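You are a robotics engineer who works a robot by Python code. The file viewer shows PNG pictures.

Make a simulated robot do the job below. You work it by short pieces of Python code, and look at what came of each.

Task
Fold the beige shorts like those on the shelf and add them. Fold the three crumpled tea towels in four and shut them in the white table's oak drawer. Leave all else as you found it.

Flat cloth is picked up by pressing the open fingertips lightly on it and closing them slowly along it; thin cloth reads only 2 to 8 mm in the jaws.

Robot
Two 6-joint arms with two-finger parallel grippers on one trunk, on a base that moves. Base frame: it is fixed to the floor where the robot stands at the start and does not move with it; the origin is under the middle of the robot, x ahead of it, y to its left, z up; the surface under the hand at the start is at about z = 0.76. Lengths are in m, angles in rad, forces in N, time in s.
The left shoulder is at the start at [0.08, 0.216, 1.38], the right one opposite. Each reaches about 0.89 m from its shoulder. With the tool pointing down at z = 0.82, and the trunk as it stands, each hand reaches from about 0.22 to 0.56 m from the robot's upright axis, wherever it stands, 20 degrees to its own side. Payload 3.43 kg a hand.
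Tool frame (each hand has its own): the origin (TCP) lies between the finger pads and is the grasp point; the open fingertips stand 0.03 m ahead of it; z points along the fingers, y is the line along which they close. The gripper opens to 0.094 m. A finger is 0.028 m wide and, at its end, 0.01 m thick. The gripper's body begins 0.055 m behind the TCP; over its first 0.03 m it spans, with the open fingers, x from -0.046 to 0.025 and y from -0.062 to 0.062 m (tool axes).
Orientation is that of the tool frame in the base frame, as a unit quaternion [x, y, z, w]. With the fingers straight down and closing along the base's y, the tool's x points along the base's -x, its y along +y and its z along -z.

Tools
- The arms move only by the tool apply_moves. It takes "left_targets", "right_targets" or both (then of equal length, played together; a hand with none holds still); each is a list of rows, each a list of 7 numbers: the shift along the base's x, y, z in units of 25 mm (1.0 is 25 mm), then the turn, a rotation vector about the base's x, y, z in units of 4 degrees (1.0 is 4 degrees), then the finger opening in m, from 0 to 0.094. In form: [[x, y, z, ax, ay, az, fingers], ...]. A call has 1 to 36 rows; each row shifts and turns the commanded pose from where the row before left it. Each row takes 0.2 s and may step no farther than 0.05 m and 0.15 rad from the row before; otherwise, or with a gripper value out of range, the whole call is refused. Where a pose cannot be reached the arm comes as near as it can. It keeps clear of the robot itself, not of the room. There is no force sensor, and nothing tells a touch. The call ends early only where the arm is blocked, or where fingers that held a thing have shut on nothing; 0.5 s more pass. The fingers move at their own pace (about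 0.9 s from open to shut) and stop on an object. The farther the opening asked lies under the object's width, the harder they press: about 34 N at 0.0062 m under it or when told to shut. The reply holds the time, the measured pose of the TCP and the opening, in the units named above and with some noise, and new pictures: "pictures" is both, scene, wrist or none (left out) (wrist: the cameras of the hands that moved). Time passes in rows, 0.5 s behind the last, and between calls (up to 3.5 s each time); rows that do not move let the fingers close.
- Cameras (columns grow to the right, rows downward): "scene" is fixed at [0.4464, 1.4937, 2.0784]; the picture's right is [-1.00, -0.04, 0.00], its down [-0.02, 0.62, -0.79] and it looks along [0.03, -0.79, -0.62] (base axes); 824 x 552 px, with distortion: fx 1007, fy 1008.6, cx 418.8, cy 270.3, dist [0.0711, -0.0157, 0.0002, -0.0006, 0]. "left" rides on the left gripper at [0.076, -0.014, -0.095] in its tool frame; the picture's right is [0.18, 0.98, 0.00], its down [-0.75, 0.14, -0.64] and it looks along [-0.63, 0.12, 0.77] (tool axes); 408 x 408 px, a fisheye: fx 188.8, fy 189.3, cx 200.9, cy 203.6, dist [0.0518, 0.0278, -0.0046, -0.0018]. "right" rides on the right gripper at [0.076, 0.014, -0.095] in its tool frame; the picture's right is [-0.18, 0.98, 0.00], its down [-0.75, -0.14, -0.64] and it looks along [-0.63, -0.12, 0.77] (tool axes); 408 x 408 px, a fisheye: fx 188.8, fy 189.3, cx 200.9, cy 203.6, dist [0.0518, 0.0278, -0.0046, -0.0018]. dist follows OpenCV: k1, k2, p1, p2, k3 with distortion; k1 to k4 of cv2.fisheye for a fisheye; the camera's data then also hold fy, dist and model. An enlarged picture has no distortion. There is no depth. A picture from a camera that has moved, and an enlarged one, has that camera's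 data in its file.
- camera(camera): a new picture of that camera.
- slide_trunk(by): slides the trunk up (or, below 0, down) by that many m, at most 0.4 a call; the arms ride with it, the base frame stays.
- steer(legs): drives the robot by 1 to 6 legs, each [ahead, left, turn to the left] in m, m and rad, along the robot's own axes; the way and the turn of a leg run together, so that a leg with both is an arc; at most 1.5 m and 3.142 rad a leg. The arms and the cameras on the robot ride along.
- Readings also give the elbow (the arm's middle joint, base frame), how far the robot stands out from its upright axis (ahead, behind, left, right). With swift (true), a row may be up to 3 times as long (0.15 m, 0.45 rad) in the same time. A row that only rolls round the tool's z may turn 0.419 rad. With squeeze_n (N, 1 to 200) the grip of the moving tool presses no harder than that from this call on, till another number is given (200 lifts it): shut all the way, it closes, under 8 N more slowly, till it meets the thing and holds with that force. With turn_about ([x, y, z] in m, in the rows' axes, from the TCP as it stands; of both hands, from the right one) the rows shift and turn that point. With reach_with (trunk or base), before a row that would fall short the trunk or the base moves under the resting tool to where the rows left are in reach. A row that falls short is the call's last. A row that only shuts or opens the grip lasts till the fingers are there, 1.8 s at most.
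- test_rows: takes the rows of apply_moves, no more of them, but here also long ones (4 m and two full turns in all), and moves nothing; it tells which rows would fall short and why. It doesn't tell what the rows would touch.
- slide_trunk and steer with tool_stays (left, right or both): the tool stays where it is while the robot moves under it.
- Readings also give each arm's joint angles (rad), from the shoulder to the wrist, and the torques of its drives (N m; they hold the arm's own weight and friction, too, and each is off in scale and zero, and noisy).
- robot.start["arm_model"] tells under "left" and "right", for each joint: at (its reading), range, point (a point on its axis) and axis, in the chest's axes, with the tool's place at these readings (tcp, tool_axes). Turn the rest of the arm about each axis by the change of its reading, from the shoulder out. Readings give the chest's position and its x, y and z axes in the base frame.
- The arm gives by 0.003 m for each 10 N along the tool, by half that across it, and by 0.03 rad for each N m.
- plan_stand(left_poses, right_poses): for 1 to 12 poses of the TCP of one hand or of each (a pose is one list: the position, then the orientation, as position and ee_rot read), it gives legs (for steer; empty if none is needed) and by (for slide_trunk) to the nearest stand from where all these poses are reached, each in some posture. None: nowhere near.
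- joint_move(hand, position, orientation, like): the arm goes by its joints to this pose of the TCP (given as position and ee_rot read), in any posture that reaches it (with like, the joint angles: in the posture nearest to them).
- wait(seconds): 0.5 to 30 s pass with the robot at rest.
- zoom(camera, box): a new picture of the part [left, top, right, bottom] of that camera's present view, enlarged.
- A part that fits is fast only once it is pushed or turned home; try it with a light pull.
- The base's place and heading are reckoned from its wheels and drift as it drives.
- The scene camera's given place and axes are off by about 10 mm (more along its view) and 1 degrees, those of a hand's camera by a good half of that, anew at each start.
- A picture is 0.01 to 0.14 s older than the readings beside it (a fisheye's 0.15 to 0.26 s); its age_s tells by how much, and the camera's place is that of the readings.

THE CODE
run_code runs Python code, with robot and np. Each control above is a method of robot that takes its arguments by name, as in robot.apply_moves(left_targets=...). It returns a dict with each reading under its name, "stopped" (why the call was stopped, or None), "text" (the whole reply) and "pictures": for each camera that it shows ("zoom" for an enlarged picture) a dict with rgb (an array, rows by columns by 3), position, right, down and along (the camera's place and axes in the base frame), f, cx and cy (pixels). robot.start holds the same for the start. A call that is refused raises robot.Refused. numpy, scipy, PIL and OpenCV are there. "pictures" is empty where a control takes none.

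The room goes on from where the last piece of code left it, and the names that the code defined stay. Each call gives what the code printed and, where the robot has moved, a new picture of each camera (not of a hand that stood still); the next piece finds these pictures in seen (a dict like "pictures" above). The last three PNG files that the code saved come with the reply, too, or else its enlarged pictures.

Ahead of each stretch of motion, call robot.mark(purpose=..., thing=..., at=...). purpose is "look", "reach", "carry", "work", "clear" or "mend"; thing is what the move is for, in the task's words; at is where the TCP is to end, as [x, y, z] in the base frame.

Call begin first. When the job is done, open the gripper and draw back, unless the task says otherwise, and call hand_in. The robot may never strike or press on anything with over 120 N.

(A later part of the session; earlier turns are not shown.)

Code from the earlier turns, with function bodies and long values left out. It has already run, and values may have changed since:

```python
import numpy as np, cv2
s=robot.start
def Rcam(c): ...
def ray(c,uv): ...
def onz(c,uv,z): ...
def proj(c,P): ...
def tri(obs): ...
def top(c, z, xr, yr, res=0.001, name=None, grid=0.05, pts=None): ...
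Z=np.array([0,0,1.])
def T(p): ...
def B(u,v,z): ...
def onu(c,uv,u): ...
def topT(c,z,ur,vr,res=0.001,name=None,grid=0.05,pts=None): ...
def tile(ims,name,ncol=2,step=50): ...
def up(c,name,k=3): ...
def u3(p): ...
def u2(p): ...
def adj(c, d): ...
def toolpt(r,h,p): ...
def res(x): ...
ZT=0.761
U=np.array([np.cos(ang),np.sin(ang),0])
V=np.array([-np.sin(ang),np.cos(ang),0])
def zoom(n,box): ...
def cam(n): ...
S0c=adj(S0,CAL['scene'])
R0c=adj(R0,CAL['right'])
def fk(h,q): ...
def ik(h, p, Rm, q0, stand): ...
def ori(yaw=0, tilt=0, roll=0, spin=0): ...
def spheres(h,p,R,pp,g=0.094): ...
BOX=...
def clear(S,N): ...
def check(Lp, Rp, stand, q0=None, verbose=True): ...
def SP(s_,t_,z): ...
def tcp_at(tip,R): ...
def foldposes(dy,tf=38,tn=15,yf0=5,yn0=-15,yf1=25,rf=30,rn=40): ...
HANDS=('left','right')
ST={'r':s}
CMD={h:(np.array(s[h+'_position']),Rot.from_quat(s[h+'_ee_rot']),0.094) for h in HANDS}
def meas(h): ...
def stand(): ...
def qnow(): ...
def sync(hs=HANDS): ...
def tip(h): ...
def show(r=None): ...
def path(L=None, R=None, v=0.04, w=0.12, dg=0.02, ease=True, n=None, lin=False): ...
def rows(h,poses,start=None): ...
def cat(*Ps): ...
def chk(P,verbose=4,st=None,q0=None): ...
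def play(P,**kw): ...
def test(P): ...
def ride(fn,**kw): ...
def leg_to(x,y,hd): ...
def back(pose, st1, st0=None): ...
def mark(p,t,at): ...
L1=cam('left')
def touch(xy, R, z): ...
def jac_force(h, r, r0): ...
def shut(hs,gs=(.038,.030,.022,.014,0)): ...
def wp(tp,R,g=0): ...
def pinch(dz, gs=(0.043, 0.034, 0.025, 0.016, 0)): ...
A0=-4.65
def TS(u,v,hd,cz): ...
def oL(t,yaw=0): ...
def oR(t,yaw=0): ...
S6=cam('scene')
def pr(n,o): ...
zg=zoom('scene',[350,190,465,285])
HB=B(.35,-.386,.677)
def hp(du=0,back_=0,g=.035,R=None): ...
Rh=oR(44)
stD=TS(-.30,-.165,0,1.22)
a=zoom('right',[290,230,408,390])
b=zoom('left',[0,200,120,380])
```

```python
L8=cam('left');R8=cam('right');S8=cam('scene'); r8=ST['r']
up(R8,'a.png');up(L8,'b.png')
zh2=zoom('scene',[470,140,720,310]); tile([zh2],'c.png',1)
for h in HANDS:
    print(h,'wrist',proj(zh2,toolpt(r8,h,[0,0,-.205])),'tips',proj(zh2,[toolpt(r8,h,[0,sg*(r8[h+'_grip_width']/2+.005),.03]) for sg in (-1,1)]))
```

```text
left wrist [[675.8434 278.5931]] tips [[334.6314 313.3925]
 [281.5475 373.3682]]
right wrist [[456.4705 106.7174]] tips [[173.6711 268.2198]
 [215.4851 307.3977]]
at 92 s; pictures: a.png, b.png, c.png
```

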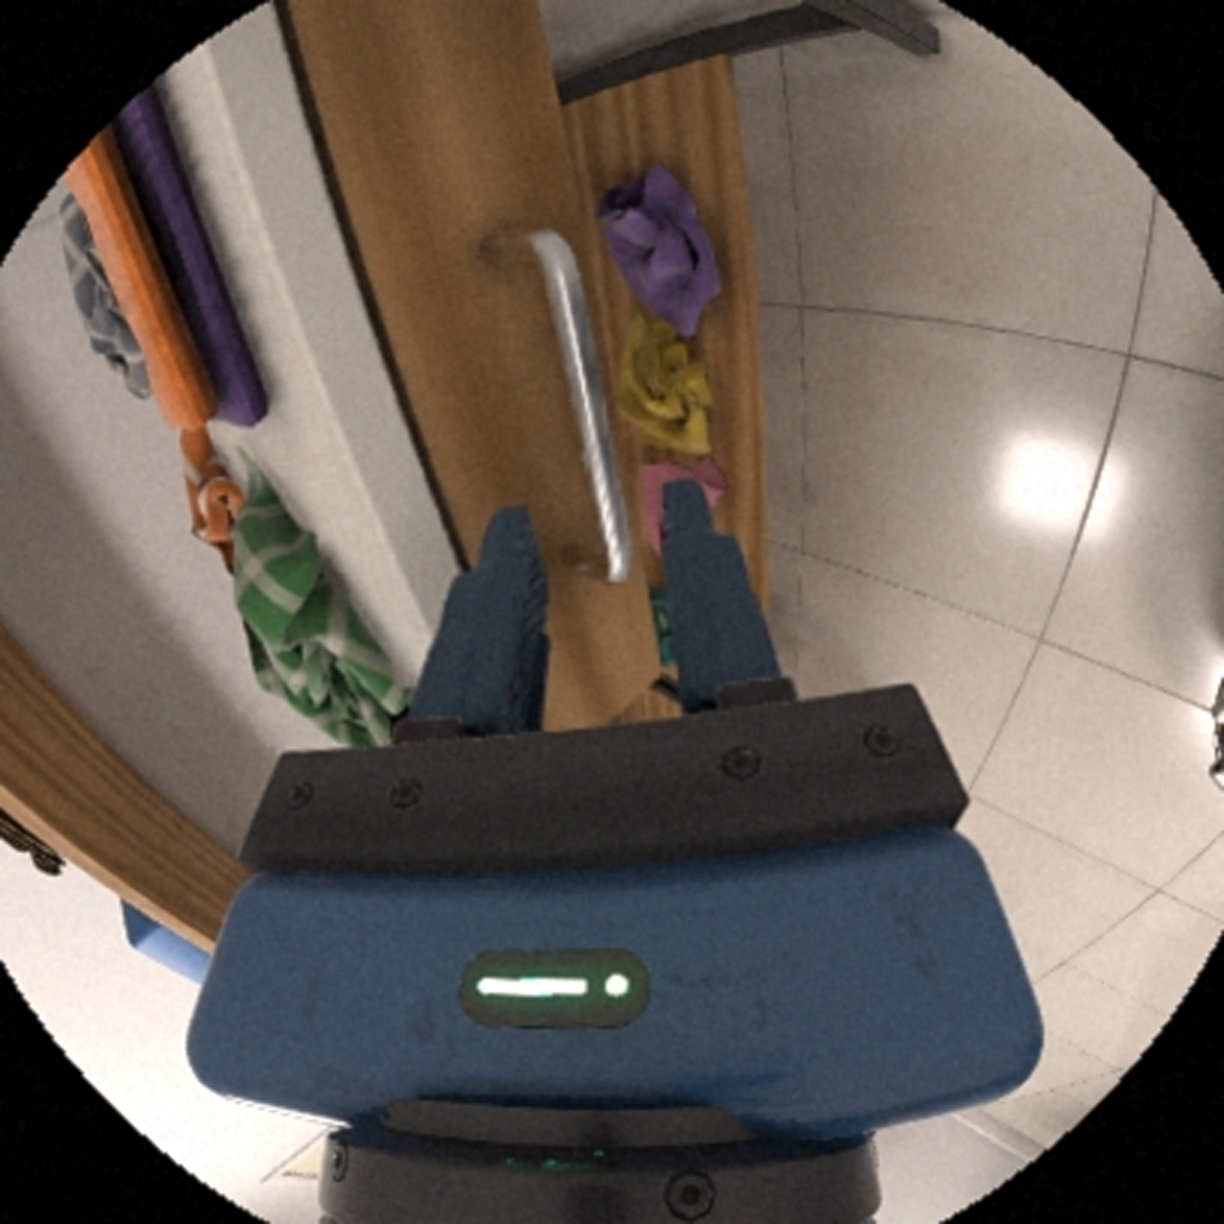

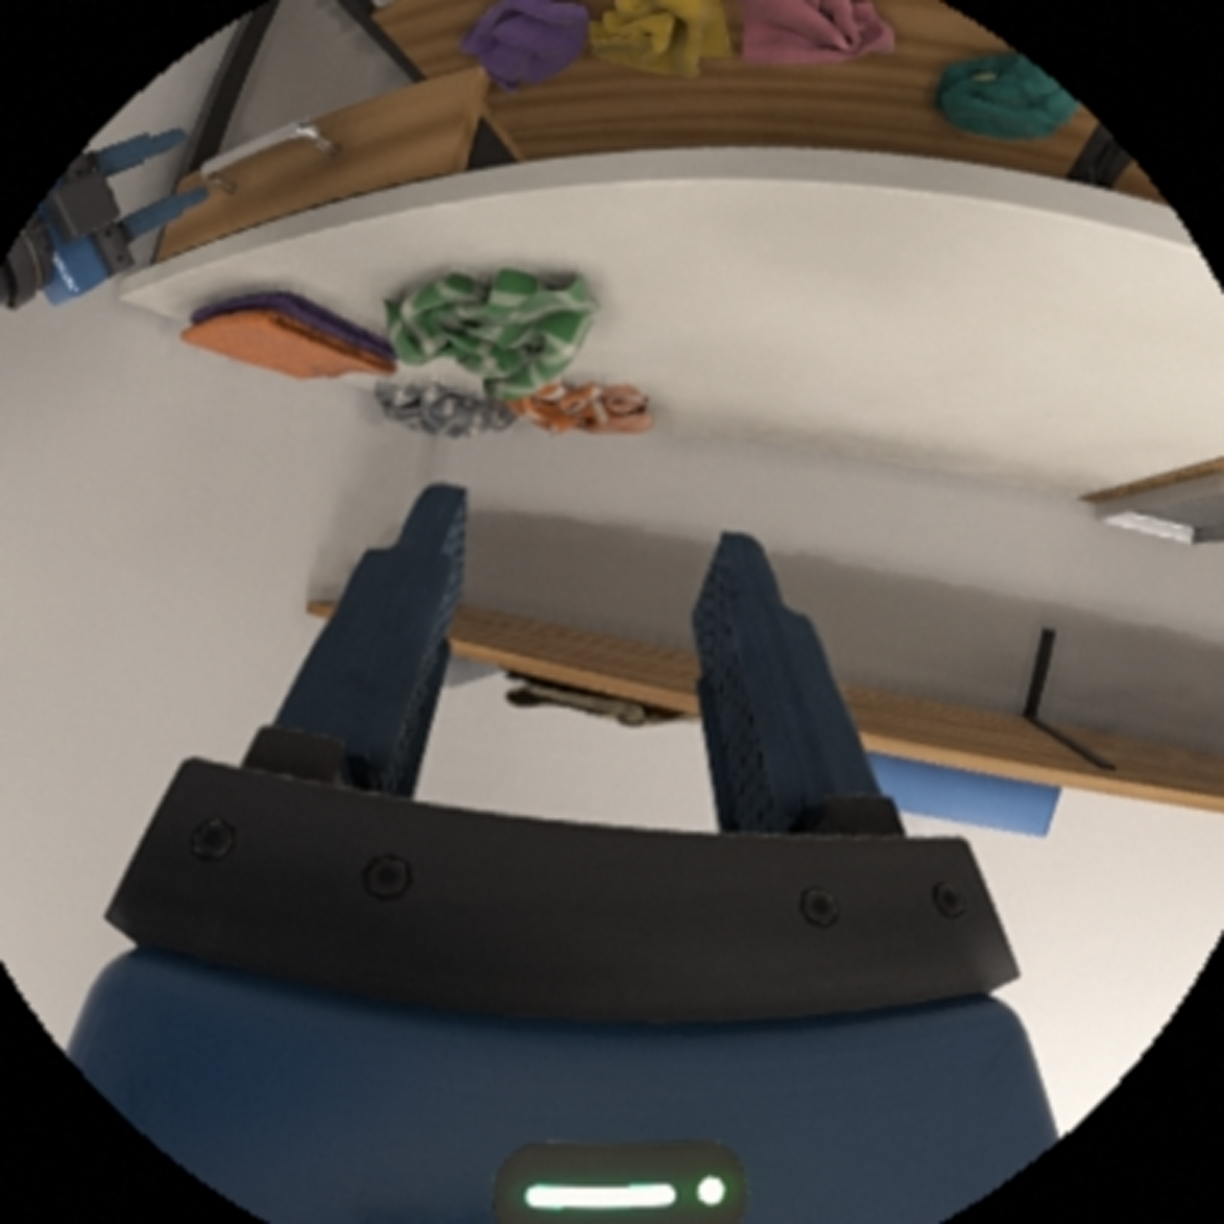

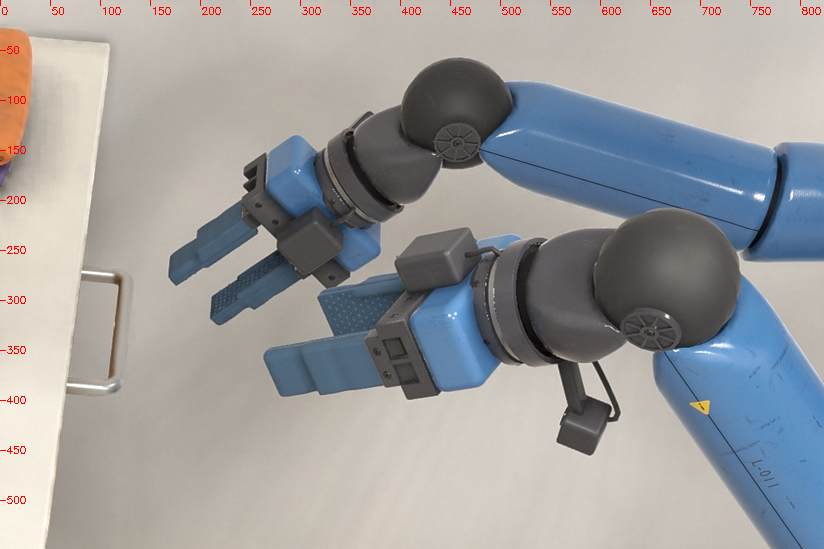

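```python
pr('right end RL',[(R8,u3((550,243))),(L8,u3((210,172)))]); pr('right end RS',[(R8,u3((550,243))),(zh2,(125,278))])
pr('left end RL',[(R8,u3((619,572))),(L8,u3((303,131)))]); pr('left end RS',[(R8,u3((619,572))),(zh2,(116,385))])
pr('foot right',[(R8,u3((492,247))),(L8,u3((228,187)))]);pr('foot left',[(R8,u3((570,558))),(L8,u3((330,150)))])
pr('front lower left',[(R8,u3((662,675))),(L8,u3((485,68)))])
print('front',T(onu(L8,[u3((485,68)),u3((467,170)),u3((180,180)),u3((155,262))],.392)))
print('table edge',T(onz(R8,[u3((210,50)),u3((300,330)),u3((410,630))],ZT)),T(onz(L8,[u3((300,235)),u3((750,180)),u3((1150,238))],ZT)))
pr('purple',[(R8,u3((665,245))),(L8,u3((525,38)))])
```

```text
right end RL [ 0.3643 -0.4583  0.6767] [0.007 0.007]
right end RS [ 0.3541 -0.4582  0.6767] [0.0002 0.0002]
left end RL [ 0.3581 -0.3235  0.6813] [0.0065 0.0065]
left end RS [ 0.3521 -0.3249  0.6784] [0.0004 0.0004]
foot right [ 0.3897 -0.4611  0.6803] [0.0055 0.0055]
foot left [ 0.3878 -0.3214  0.6821] [0.0054 0.0054]
front lower left [ 0.3932 -0.1929  0.6316] [0.0072 0.0072]
front [[ 0.392  -0.1878  0.6439]
 [ 0.392  -0.1797  0.7359]
 [ 0.392  -0.5648  0.6483]
 [ 0.392  -0.5698  0.7411]]
table edge [[ 0.3588 -0.5307  0.761 ]
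 [ 0.3626 -0.4566  0.761 ]
 [ 0.3872 -0.338   0.761 ]] [[ 0.3928 -0.3317  0.761 ]
 [ 0.3879  0.0039  0.761 ]
 [ 0.3845  0.2179  0.761 ]]
purple [ 0.7054 -0.4049  0.2058] [0.0214 0.0214]
at 92 s; pictures: none, as the robot has not moved
```

```python
HB=B(.353,-.39,.6775)
Rw=[hp(0,.035,.029),hp(0,.001,.029)]
P=path(None,Rw,v=[.025,.015]); mark('reach','oak drawer',Rw[-1][0]); play(P); show()
a=zoom('right',[120,100,280,240]); b=zoom('scene',[460,190,560,290]); tile([a,b],'a.png',2,0)
```

```text
t 93.2 stopped None stand [-0.3111 -0.1446 -0.076   1.2209]
left p [ 0.2171 -0.0073  0.9851] T [0.217  0.0103 0.9851] err [ 0.  -0.4 -0.8] rot [ 0.2 -0.1 -0. ] g 0.0588 q [ 0.13  0.06  2.44  0.47 -1.57 -0.33] tq [0.72 6.28 6.89 0.17 1.16 0.09]
right p [ 0.3107 -0.4163  0.6858] T [ 0.3434 -0.3897  0.6858] err [-0.5  0.3 -1.1] rot [-0.2  0.   0.2] g 0.029 q [ 0.02  0.18  1.39  0.01 -0.8  -1.6 ] tq [-0.01 12.3   8.27  0.04  0.88 -0.03]
at 93 s; pictures: scene, right, a.png
```

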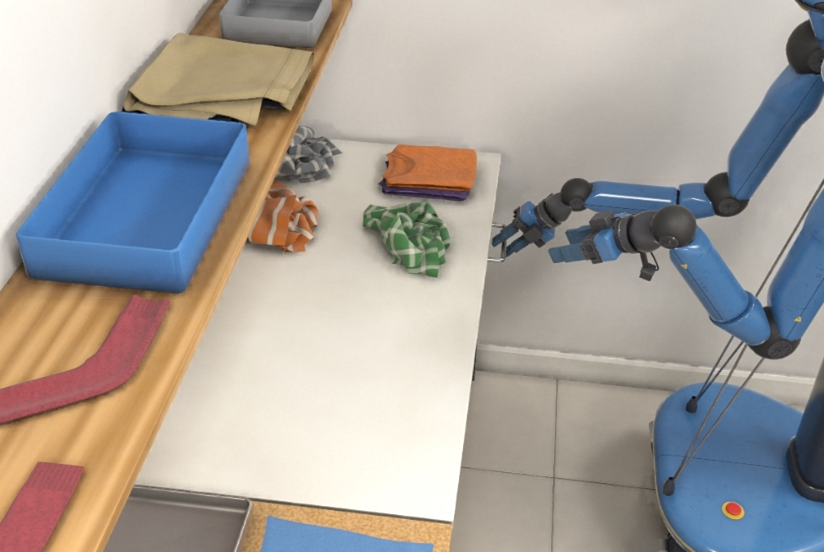

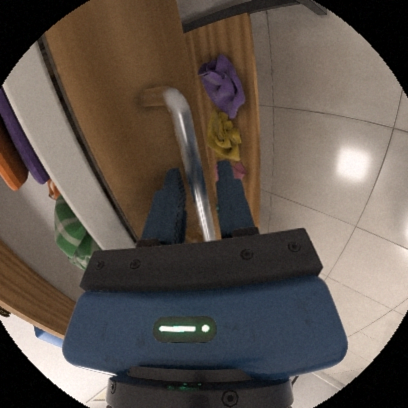

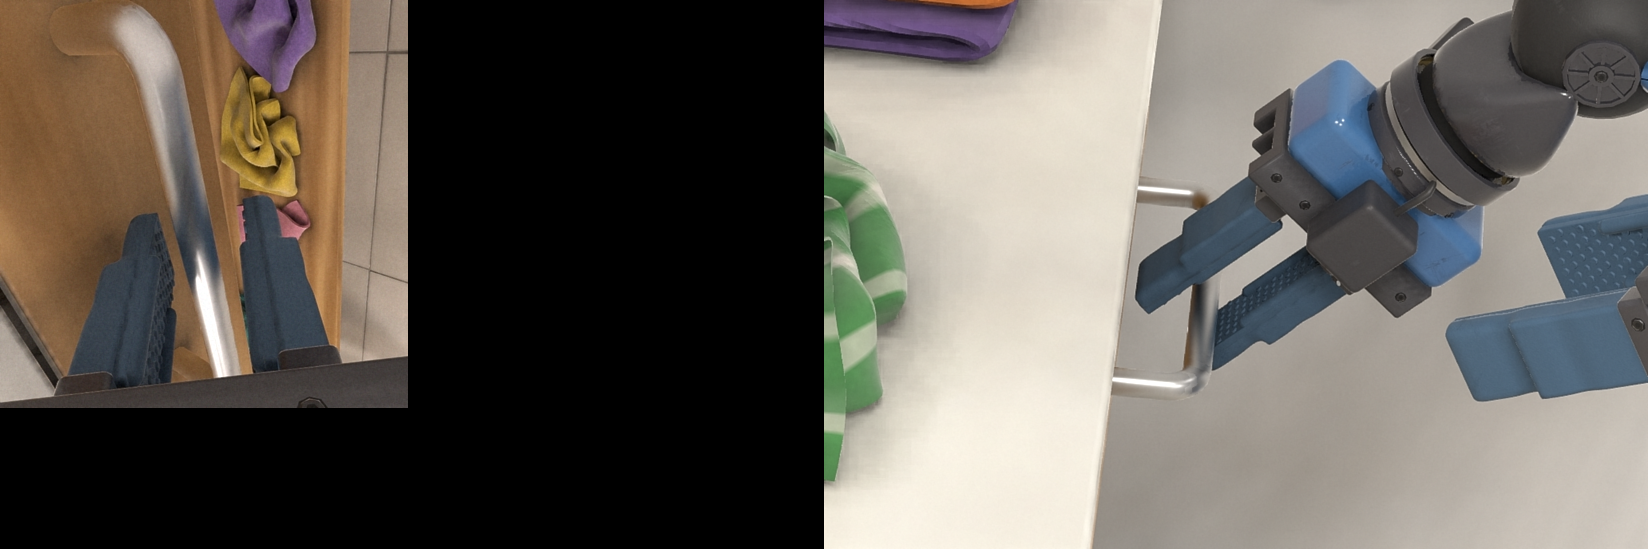

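```python
p,R,_=CMD['right']; mark('work','oak drawer',p-U*.3)
play({'right':[(p,R,0)]}); show()
P=path(None,[(p-U*.02,R,0),(p-U*.22,R,0)],v=[.012,.028]); play(P); show()
b=zoom('scene',[450,150,700,330]); tile([b],'a.png',1)
```

```text
t 94.0 stopped None stand [-0.311  -0.1446 -0.076   1.221 ]
left p [ 0.2173 -0.0072  0.985 ] T [0.2172 0.0104 0.985 ] err [ 0.2 -0.3 -0.9] rot [ 0.2 -0.1 -0.1] g 0.0588 q [ 0.13  0.06  2.44  0.47 -1.57 -0.33] tq [0.63 6.41 7.09 0.17 1.13 0.1 ]
right p [ 0.3123 -0.4164  0.6875] T [ 0.345  -0.3897  0.6875] err [1.1 0.2 0.6] rot [ 0.  -0.2  0. ] g 0.0118 q [ 0.02  0.18  1.39  0.01 -0.8  -1.59] tq [ 0.08 10.34  6.21  0.01  0.13 -0.21]
t 96.7 stopped None stand [-0.3111 -0.1446 -0.076   1.221 ]
left p [ 0.2176 -0.0072  0.9848] T [0.2175 0.0105 0.9848] err [ 0.5 -0.3 -1.1] rot [ 0.2 -0.  -0.2] g 0.0588 q [ 0.13  0.06  2.44  0.47 -1.57 -0.33] tq [0.59 6.19 6.93 0.18 1.17 0.07]
right p [ 0.0946 -0.3998  0.6867] T [ 0.1267 -0.3908  0.6867] err [ 2.7 -1.  -0.2] rot [ 0.  -0.2 -0.2] g 0.0118 q [ 0.04 -0.43  1.98  0.04 -0.78 -1.62] tq [-0.2  -1.1   7.32  0.15 -0.13 -0.1 ]
at 97 s; pictures: scene, right, a.png
```

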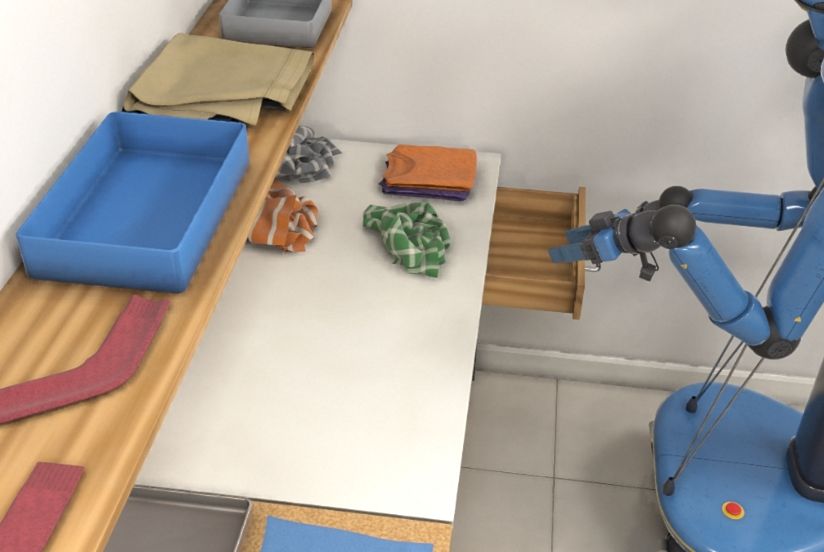

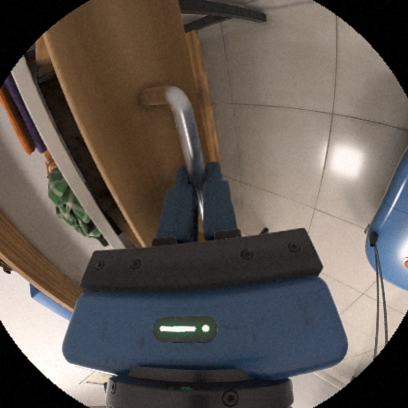

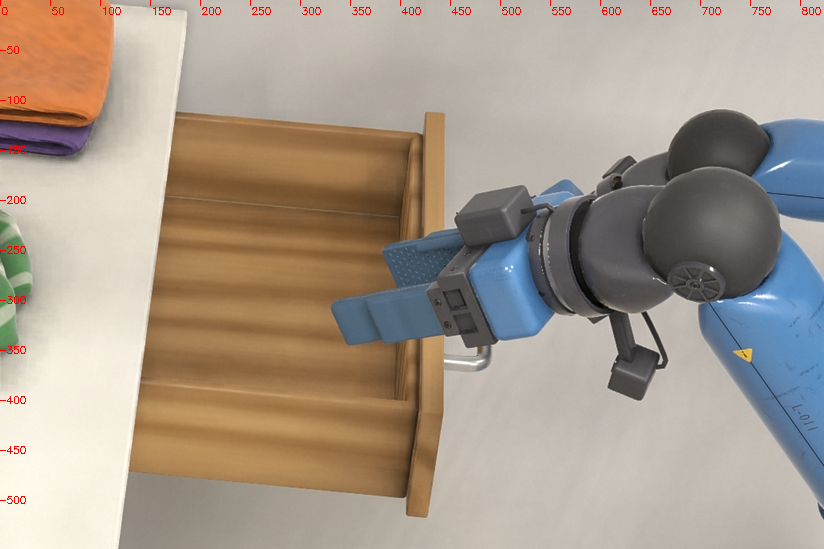

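```python
L9=cam('left'); a=zoom('left',[20,0,220,130]); a2=zoom('right',[10,30,130,200]); tile([a,a2],'a.png',2)
print('rim',T(onz(b,[(178,114),(420,134),(143,382),(413,402)],.715)))
def onv(c,uv,v):
    d=ray(c,uv); t=(v-c['position']@V)/(d@V); return c['position']+d*t[:,None]
print('near side',T(onv(b,[(143,382),(131,471),(413,402),(405,497)],-.21)))
print('far side',T(onv(b,[(178,114),(167,196),(405,137),(398,217)],-.56)))
print('front',T(onv(b,[(442,412),(426,517)],-.192)),T(onv(b,[(444,113)],-.59)))
```

```text
rim [[ 0.3823 -0.5647  0.715 ]
 [ 0.1888 -0.5644  0.715 ]
 [ 0.3836 -0.2151  0.715 ]
 [ 0.1914 -0.22    0.715 ]]
near side [[ 0.3834 -0.21    0.719 ]
 [ 0.3877 -0.21    0.6352]
 [ 0.1921 -0.21    0.7229]
 [ 0.1885 -0.21    0.6347]]
far side [[ 0.3822 -0.56    0.7181]
 [ 0.3863 -0.56    0.6373]
 [ 0.2005 -0.56    0.7139]
 [ 0.1979 -0.56    0.6358]]
front [[ 0.1726 -0.192   0.7305]
 [ 0.173  -0.192   0.6329]] [[ 0.1703 -0.59    0.7201]]
at 97 s; pictures: a.png
```

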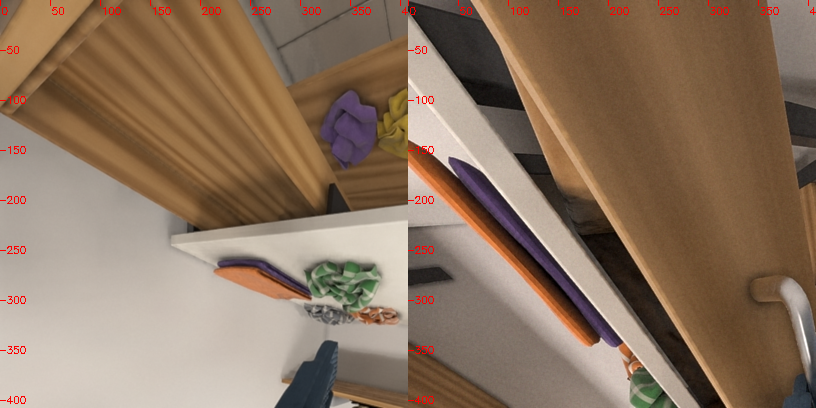

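```python
print(T(onv(a2,[(167,232),(200,232),(105,60),(150,190)],-.565)))
a3=zoom('right',[40,70,110,150]); tile([a3],'a.png',1)
```

```text
[[ 0.5976 -0.565   0.7056]
 [ 0.6185 -0.565   0.6619]
 [ 0.2579 -0.565   0.7112]
 [ 0.4209 -0.565   0.7099]]
at 97 s; pictures: a.png
```

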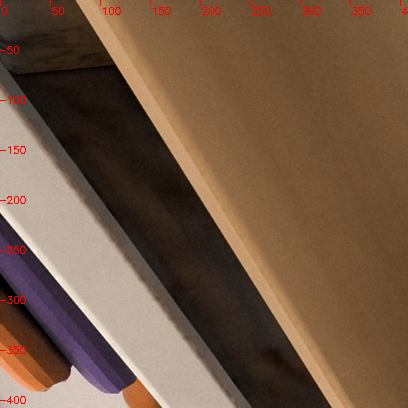

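```python
play(path(None,[(p-U*.28,R,0)],v=.018)); e=(meas('right')[0]-CMD['right'][0])@U; print(e)
if e<.006:
    play(path(None,[(p-U*.293,R,0)],n=2)); e=(meas('right')[0]-CMD['right'][0])@U; print(e)
if e<.006:
    play(path(None,[(p-U*.306,R,0)],n=2)); e=(meas('right')[0]-CMD['right'][0])@U; print(e)
show()
```

```text
0.003452079949474757
0.0033141296928883906
0.0029768377338710043
t 99.6 stopped None stand [-0.3111 -0.1446 -0.076   1.2209]
left p [ 0.2176 -0.0074  0.9849] T [0.2175 0.0103 0.9849] err [ 0.5 -0.5 -1. ] rot [ 0.2 -0.  -0.2] g 0.0588 q [ 0.13  0.06  2.44  0.47 -1.57 -0.33] tq [0.82 6.36 7.07 0.18 1.14 0.09]
right p [ 0.0091 -0.3932  0.6864] T [ 0.0409 -0.3912  0.6864] err [ 2.9 -1.4 -0.5] rot [ 0.  -0.2 -0.2] g 0.0118 q [ 0.06 -0.67  2.1   0.06 -0.66 -1.66] tq [-0.87 -5.59  6.7   0.52 -0.4  -0.09]
at 100 s; pictures: scene, right
```

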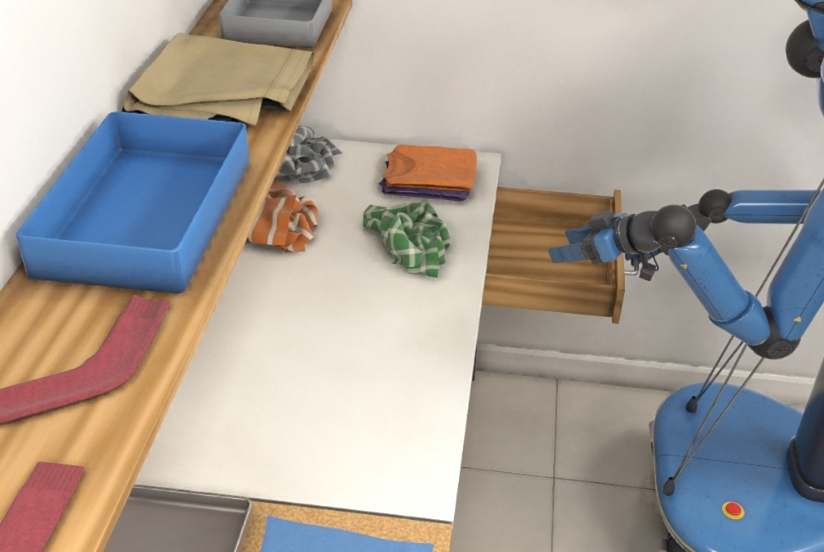

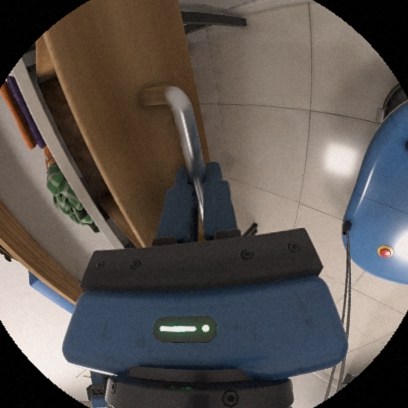

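```python
BOX['drawer']=((0.04,-0.6,0.62),(1.0,-0.185,0.732))
pr('A',[(zg,(585,505)),(R0c,u3((752,212))),(L1,u3((293,214)))])
pr('A2 (edge)',[(zg,(415,480)),(R0c,u3((742,335))),(L1,u3((293,360)))])
pr('A loop',[(zg,(575,252)),(R0c,u3((450,292)))])
pr('B',[(zg,(323,424)),(L1,u3((8,525)))])
print(proj(R0c,tri([(zg,(323,424)),(L1,u3((8,525)))])[0])*3)
pr('C1',[(zg,(197,84)),(R0c,u3((317,624)))]); pr('C2',[(zg,(153,210)),(R0c,u3((460,628)))])
a=topT(R0c,.785,(.42,.72),(-.42,-.08),.0006,None,.05); b=topT(zg,.785,(.42,.72),(-.42,-.08),.0006,None,.05); tile([a,b],'a.png',2,0)
```

```text
A [ 0.4837 -0.1333  0.7627] [0.0004 0.0026 0.0027]
A2 (edge) [ 0.5402 -0.1383  0.7641] [0.0064 0.0093 0.0038]
A loop [ 0.4994 -0.2484  0.7909] [0.0018 0.0018]
B [ 0.5641 -0.182   0.8133] [0.0527 0.0527]
[[656.2549 463.0085]]
C1 [ 0.6692 -0.3886  0.7538] [0.0013 0.0013]
C2 [ 0.6715 -0.2922  0.7629] [0.0015 0.0015]
at 100 s; pictures: a.png
```

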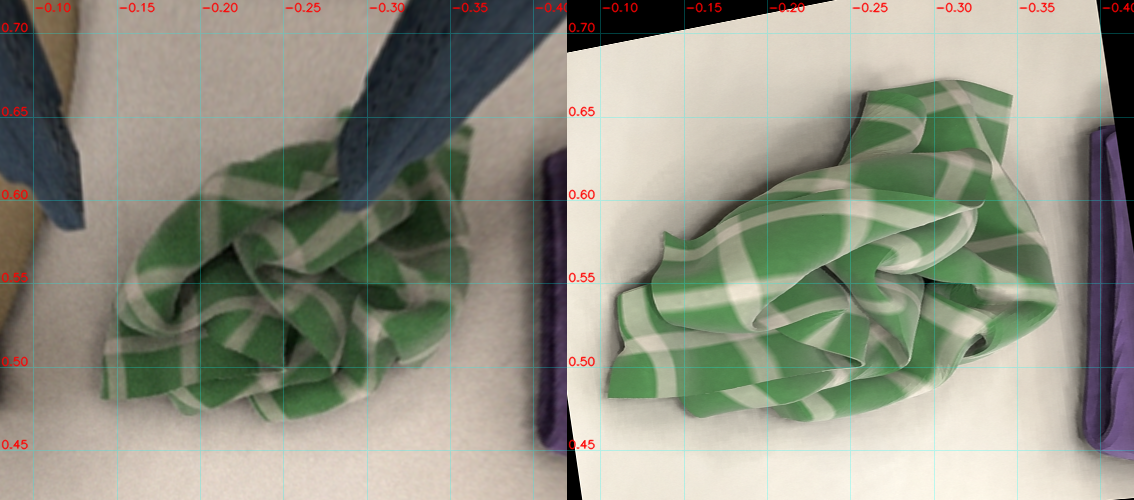

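```python
stW=TS(-.13,.12,0,stand()[3])
RA=ori(A0,14,0,0)
preA=wp(B(.495,-.15,ZT+.105),RA,.034)
p,R,_=CMD['right']
P0={'right':[(p+U*.002,R,.03),(p+U*.0025,R,.03),(p+U*.003,R,.03)]}
old=dict(CMD); CMD['right']=P0['right'][-1]
Rw=[(p-R.apply([0,0,.035]),R,.03),wp(B(.05,-.395,.79),ori(A0,38,0,75),.034),wp(B(.17,-.42,.87),ori(A0,26,0,40),.034),back(preA,stW)]
P1=path(None,Rw,v=[.02,.035,.04,.04],w=.14); CMD.update(old); P=cat(P0,P1); w,_=chk(P,3); test(P)
if w>-0.03:
    mark('clear','oak drawer',Rw[1][0]); play({'right':P['right'][:9]}) if False else None
```

```text
0 l e0.000 q[ 0.13  0.07  2.43  0.48 -1.57 -0.33] dq0.00 m0.13 (0.282, 'drawer', 'upper') | r e0.000 q[ 0.05 -0.67  2.1   0.05 -0.67 -1.65] dq0.02 m0.46 (-0.012, 'drawer', 'finger') | arms 0.326 upper/upper
 3 l e0.000 q[ 0.13  0.07  2.43  0.48 -1.57 -0.33] dq0.00 m0.13 (0.282, 'drawer', 'upper') | r e0.000 q[ 0.05 -0.69  2.12  0.05 -0.67 -1.65] dq0.03 m0.44 (-0.012, 'drawer', 'finger') | arms 0.326 upper/upper
 6 l e0.000 q[ 0.13  0.07  2.43  0.48 -1.57 -0.33] dq0.00 m0.13 (0.282, 'drawer', 'upper') | r e0.000 q[ 0.06 -0.75  2.35  0.05 -0.88 -1.54] dq0.16 m0.22 (0.02, 'drawer', 'finger') | arms 0.326 upper/upper
 9 l e0.000 q[ 0.13  0.07  2.43  0.48 -1.57 -0.33] dq0.00 m0.13 (0.282, 'drawer', 'upper') | r e0.012 q[ 0.09 -0.52  2.57  0.04 -1.46 -1.24] dq0.20 m0.00 (0.085, 'drawer', 'finger') | arms 0.323 upper/upper
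12 l e0.000 q[ 0.13  0.07  2.43  0.48 -1.57 -0.33] dq0.00 m0.13 (0.282, 'drawer', 'upper') | r e0.000 q[ 0.12 -0.04  2.47  0.05 -1.95 -0.88] dq0.15 m0.06 (0.142, 'drawer', 'finger') | arms 0.324 upper/upper
15 l e0.000 q[ 0.13  0.07  2.43  0.48 -1.57 -0.33] dq0.00 m0.13 (0.282, 'drawer', 'upper') | r e0.009 q[ 0.11  0.25  2.15  0.02 -2.01 -0.51] dq0.12 m0.00 (0.143, 'drawer', 'upper') | arms 0.327 upper/upper
18 l e0.000 q[ 0.13  0.07  2.43  0.48 -1.57 -0.33] dq0.00 m0.13 (0.282, 'drawer', 'upper') | r e0.000 q[ 0.11  0.5   1.76  0.03 -2.   -0.15] dq0.13 m0.01 (0.141, 'drawer', 'upper') | arms 0.331 upper/upper
19 l e0.000 q[ 0.13  0.07  2.43  0.48 -1.57 -0.33] dq0.00 m0.13 (0.282, 'drawer', 'upper') | r e0.000 q[ 0.11  0.54  1.69  0.03 -1.99 -0.1 ] dq0.07 m0.02 (0.14, 'shirts', 'finger') | arms 0.331 upper/upper
rows 20 worst -0.038
right hand would fall short: row 10, 11 (row 10: joint 3 at its end (1 is at the shoulder); short by 0.02 m and 0.087 rad; another posture of the arm reaches the last pose; with reach_with the robot looks for a place from which the rows are in reach)
at 100 s; pictures: scene
```

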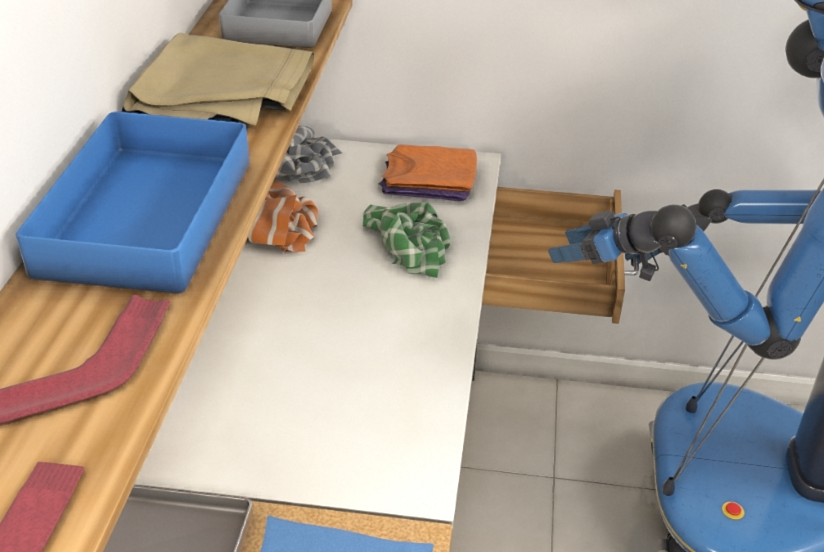

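```python
old=dict(CMD); CMD['right']=P0['right'][-1]
P1=path(None,[(p-R.apply([0,0,.035]),R,.03)],v=.02); CMD.update(old)
mark('clear','oak drawer',p-R.apply([0,0,.035])+Z*.09); play(cat(P0,P1))
ride(robot.slide_trunk,by=.09); show()
stW=TS(-.13,.12,0,stand()[3])
Rw=[wp(B(.15,-.41,.835),ori(A0,33,0,55),.034),back(preA,stW)]
P=path(None,Rw,v=.04,w=.14); w,_=chk(P,3)
if w>0.005:
    mark('reach','green tea towel',preA[0]); play(P)
    ride(robot.steer,legs=[leg_to(*stW[:3])]); show()
```

```text
t 103.1 stopped None stand [-0.3111 -0.1446 -0.076   1.3098]
left p [ 0.2173 -0.0073  1.0743] T [0.2172 0.0103 1.0743] err [0. 0. 0.] rot [0. 0. 0.] g 0.0588 q [ 0.13  0.07  2.44  0.47 -1.57 -0.33] tq [0.69 6.95 7.34 0.17 1.02 0.14]
right p [-0.0185 -0.3897  0.801 ] T [ 0.0132 -0.3899  0.801 ] err [0. 0. 0.] rot [0. 0. 0.] g 0.0296 q [ 0.07 -0.76  2.22  0.07 -0.68 -1.68] tq [ 0.18 -3.81  8.16  0.08  0.74 -0.07]
 0 l e0.000 q[ 0.13  0.07  2.43  0.47 -1.57 -0.33] dq0.00 m0.14 (0.326, 'drawer', 'upper') | r e0.000 q[ 0.06 -0.73  2.23  0.05 -0.75 -1.6 ] dq0.08 m0.33 (0.057, 'drawer', 'finger') | arms 0.326 upper/upper
 3 l e0.000 q[ 0.13  0.07  2.43  0.47 -1.57 -0.33] dq0.00 m0.14 (0.326, 'drawer', 'upper') | r e0.000 q[ 0.09 -0.46  2.27  0.04 -1.18 -1.25] dq0.14 m0.29 (0.09, 'drawer', 'finger') | arms 0.323 upper/upper
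 6 l e0.000 q[ 0.13  0.07  2.43  0.47 -1.57 -0.33] dq0.00 m0.14 (0.326, 'drawer', 'upper') | r e0.000 q[ 0.1  -0.15  2.16  0.02 -1.49 -0.87] dq0.14 m0.41 (0.118, 'drawer', 'finger') | arms 0.323 upper/upper
 9 l e0.000 q[ 0.13  0.07  2.43  0.47 -1.57 -0.33] dq0.00 m0.14 (0.326, 'drawer', 'upper') | r e0.000 q[ 0.09  0.14  1.93 -0.01 -1.69 -0.49] dq0.12 m0.32 (0.139, 'drawer', 'finger') | arms 0.325 upper/upper
12 l e0.000 q[ 0.13  0.07  2.43  0.47 -1.57 -0.33] dq0.00 m0.14 (0.326, 'drawer', 'upper') | r e0.000 q[ 0.11  0.4   1.61  0.02 -1.75 -0.15] dq0.11 m0.25 (0.147, 'shirts', 'finger') | arms 0.329 upper/upper
13 l e0.000 q[ 0.13  0.07  2.43  0.47 -1.57 -0.33] dq0.00 m0.14 (0.326, 'drawer', 'upper') | r e0.000 q[ 0.11  0.44  1.56  0.03 -1.75 -0.1 ] dq0.05 m0.26 (0.14, 'shirts', 'finger') | arms 0.330 upper/upper
rows 14 worst 0.02
t 108.9 stopped None stand [-0.1195  0.1268 -0.066   1.3097]
left p [0.4088 0.271  1.0743] T [0.3855 0.3032 1.0743] err [0. 0. 0.] rot [0. 0. 0.] g 0.0588 q [ 0.13  0.07  2.44  0.47 -1.57 -0.33] tq [1.   6.62 6.75 0.25 1.08 0.07]
right p [ 0.4801 -0.1818  0.8953] T [ 0.4933 -0.1423  0.8953] err [0. 0. 0.] rot [0. 0. 0.] g 0.0328 q [ 0.11  0.44  1.56  0.04 -1.76 -0.11] tq [ 0.29 15.96  7.27  0.05  0.25 -0.06]
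at 109 s; pictures: scene, right, left
```

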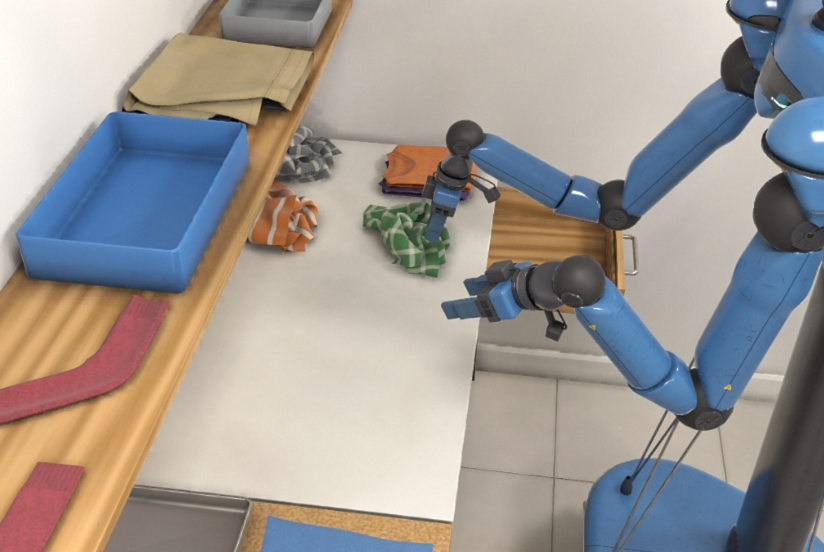

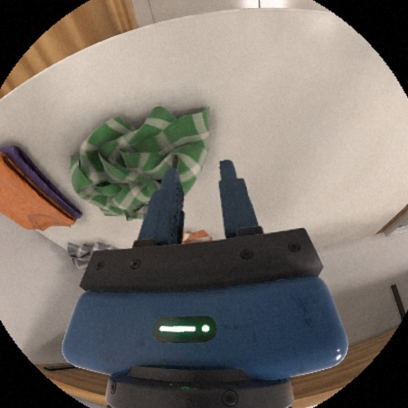

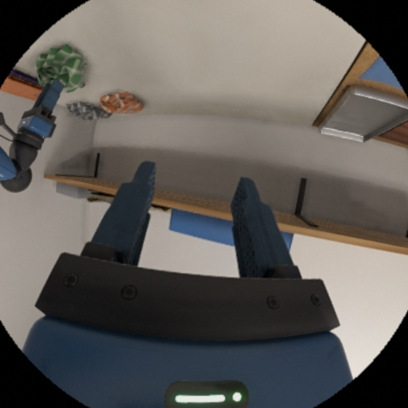

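```python
from scipy.ndimage import map_coordinates, gaussian_filter
def findball(c,P,r,rng=14,st=0.5):
    uv=proj(c,P)[0]; d=(np.array(P)-c['position'])@c['along']; rp=r*c['f']/d
    im=c['rgb'].astype(float); g=gaussian_filter(im.max(2),0.7*max(1,c['f']/2500))
    if not(rp<uv[0]<im.shape[1]-rp and rp<uv[1]<im.shape[0]-rp): return None
    k=c['f']/1007; th=np.linspace(0,2*np.pi,90,endpoint=False); off=np.arange(-rng,rng+.01,st)*k
    DX,DY=np.meshgrid(off,off); best=None
    for f_ in (.97,1,1.03):
        sm=lambda q:map_coordinates(g,[(uv[1]+DY)[...,None]+q*np.sin(th),(uv[0]+DX)[...,None]+q*np.cos(th)],order=1)
        o_,i_=sm(rp*f_+1.0*k),sm(rp*f_-1.0*k); sc=(np.clip(o_-i_,0,60)*(i_<110)).mean(-1); j=np.unravel_index(sc.argmax(),sc.shape)
        if best is None or sc[j]>best[0]: best=(sc[j],uv+[DX[j],DY[j]],f_,np.array([DX[j],DY[j]])/k)
    return best
def balls(r): return [(toolpt(r,h,[0,0,-.205]),.0375) for h in HANDS]+[(np.array(r[h+'_elbow']),.049) for h in HANDS]
S10=cam('scene');R10=cam('right');L10=cam('left');r10=ST['r']
for nm,c_,r_ in (('0',S0c,s),('D',S8,r8),('W',S10,r10)):
    for P,r in balls(r_):
        b_=findball(c_,P,r); print(nm,np.round(P,2),None if b_ is None else (round(b_[0]),b_[2],b_[3]))
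za=zoom('right',[120,70,260,190]); tile([za],'a.png',1); up(L10,'b.png')
topT(za,ZT+.002,(.45,.58),(-.22,-.09),.00025,'c.png',.01)
```

```text
0 [0.49 0.1  1.14] (19, 0.97, array([-1., -1.]))
0 [ 0.54 -0.25  1.1 ] (40, 1, array([-0.5,  0.5]))
0 [0.2  0.18 1.04] (27, 0.97, array([-2.5,  0.5]))
0 [ 0.23 -0.22  1.05] (32, 0.97, array([-1.,  2.]))
D [0.07 0.08 1.09] (31, 1, array([-2.5,  0. ]))
D [ 0.11 -0.4   0.89] (39, 1, array([0., 1.]))
D [-0.15  0.07  0.86] (25, 1.03, array([-3. ,  1.5]))
D [-0.21 -0.37  0.86] (31, 1, array([0., 3.]))
W [0.26 0.36 1.18] (29, 1, array([-3., -3.]))
W [ 0.43 -0.18  1.09] (40, 0.97, array([ 1.5, -1. ]))
W [0.04 0.34 0.95] (23, 1.03, array([-3. , -0.5]))
W [ 0.13 -0.13  1.  ] (27, 0.97, array([0.5, 1. ]))
at 109 s; pictures: a.png, b.png, c.png
```

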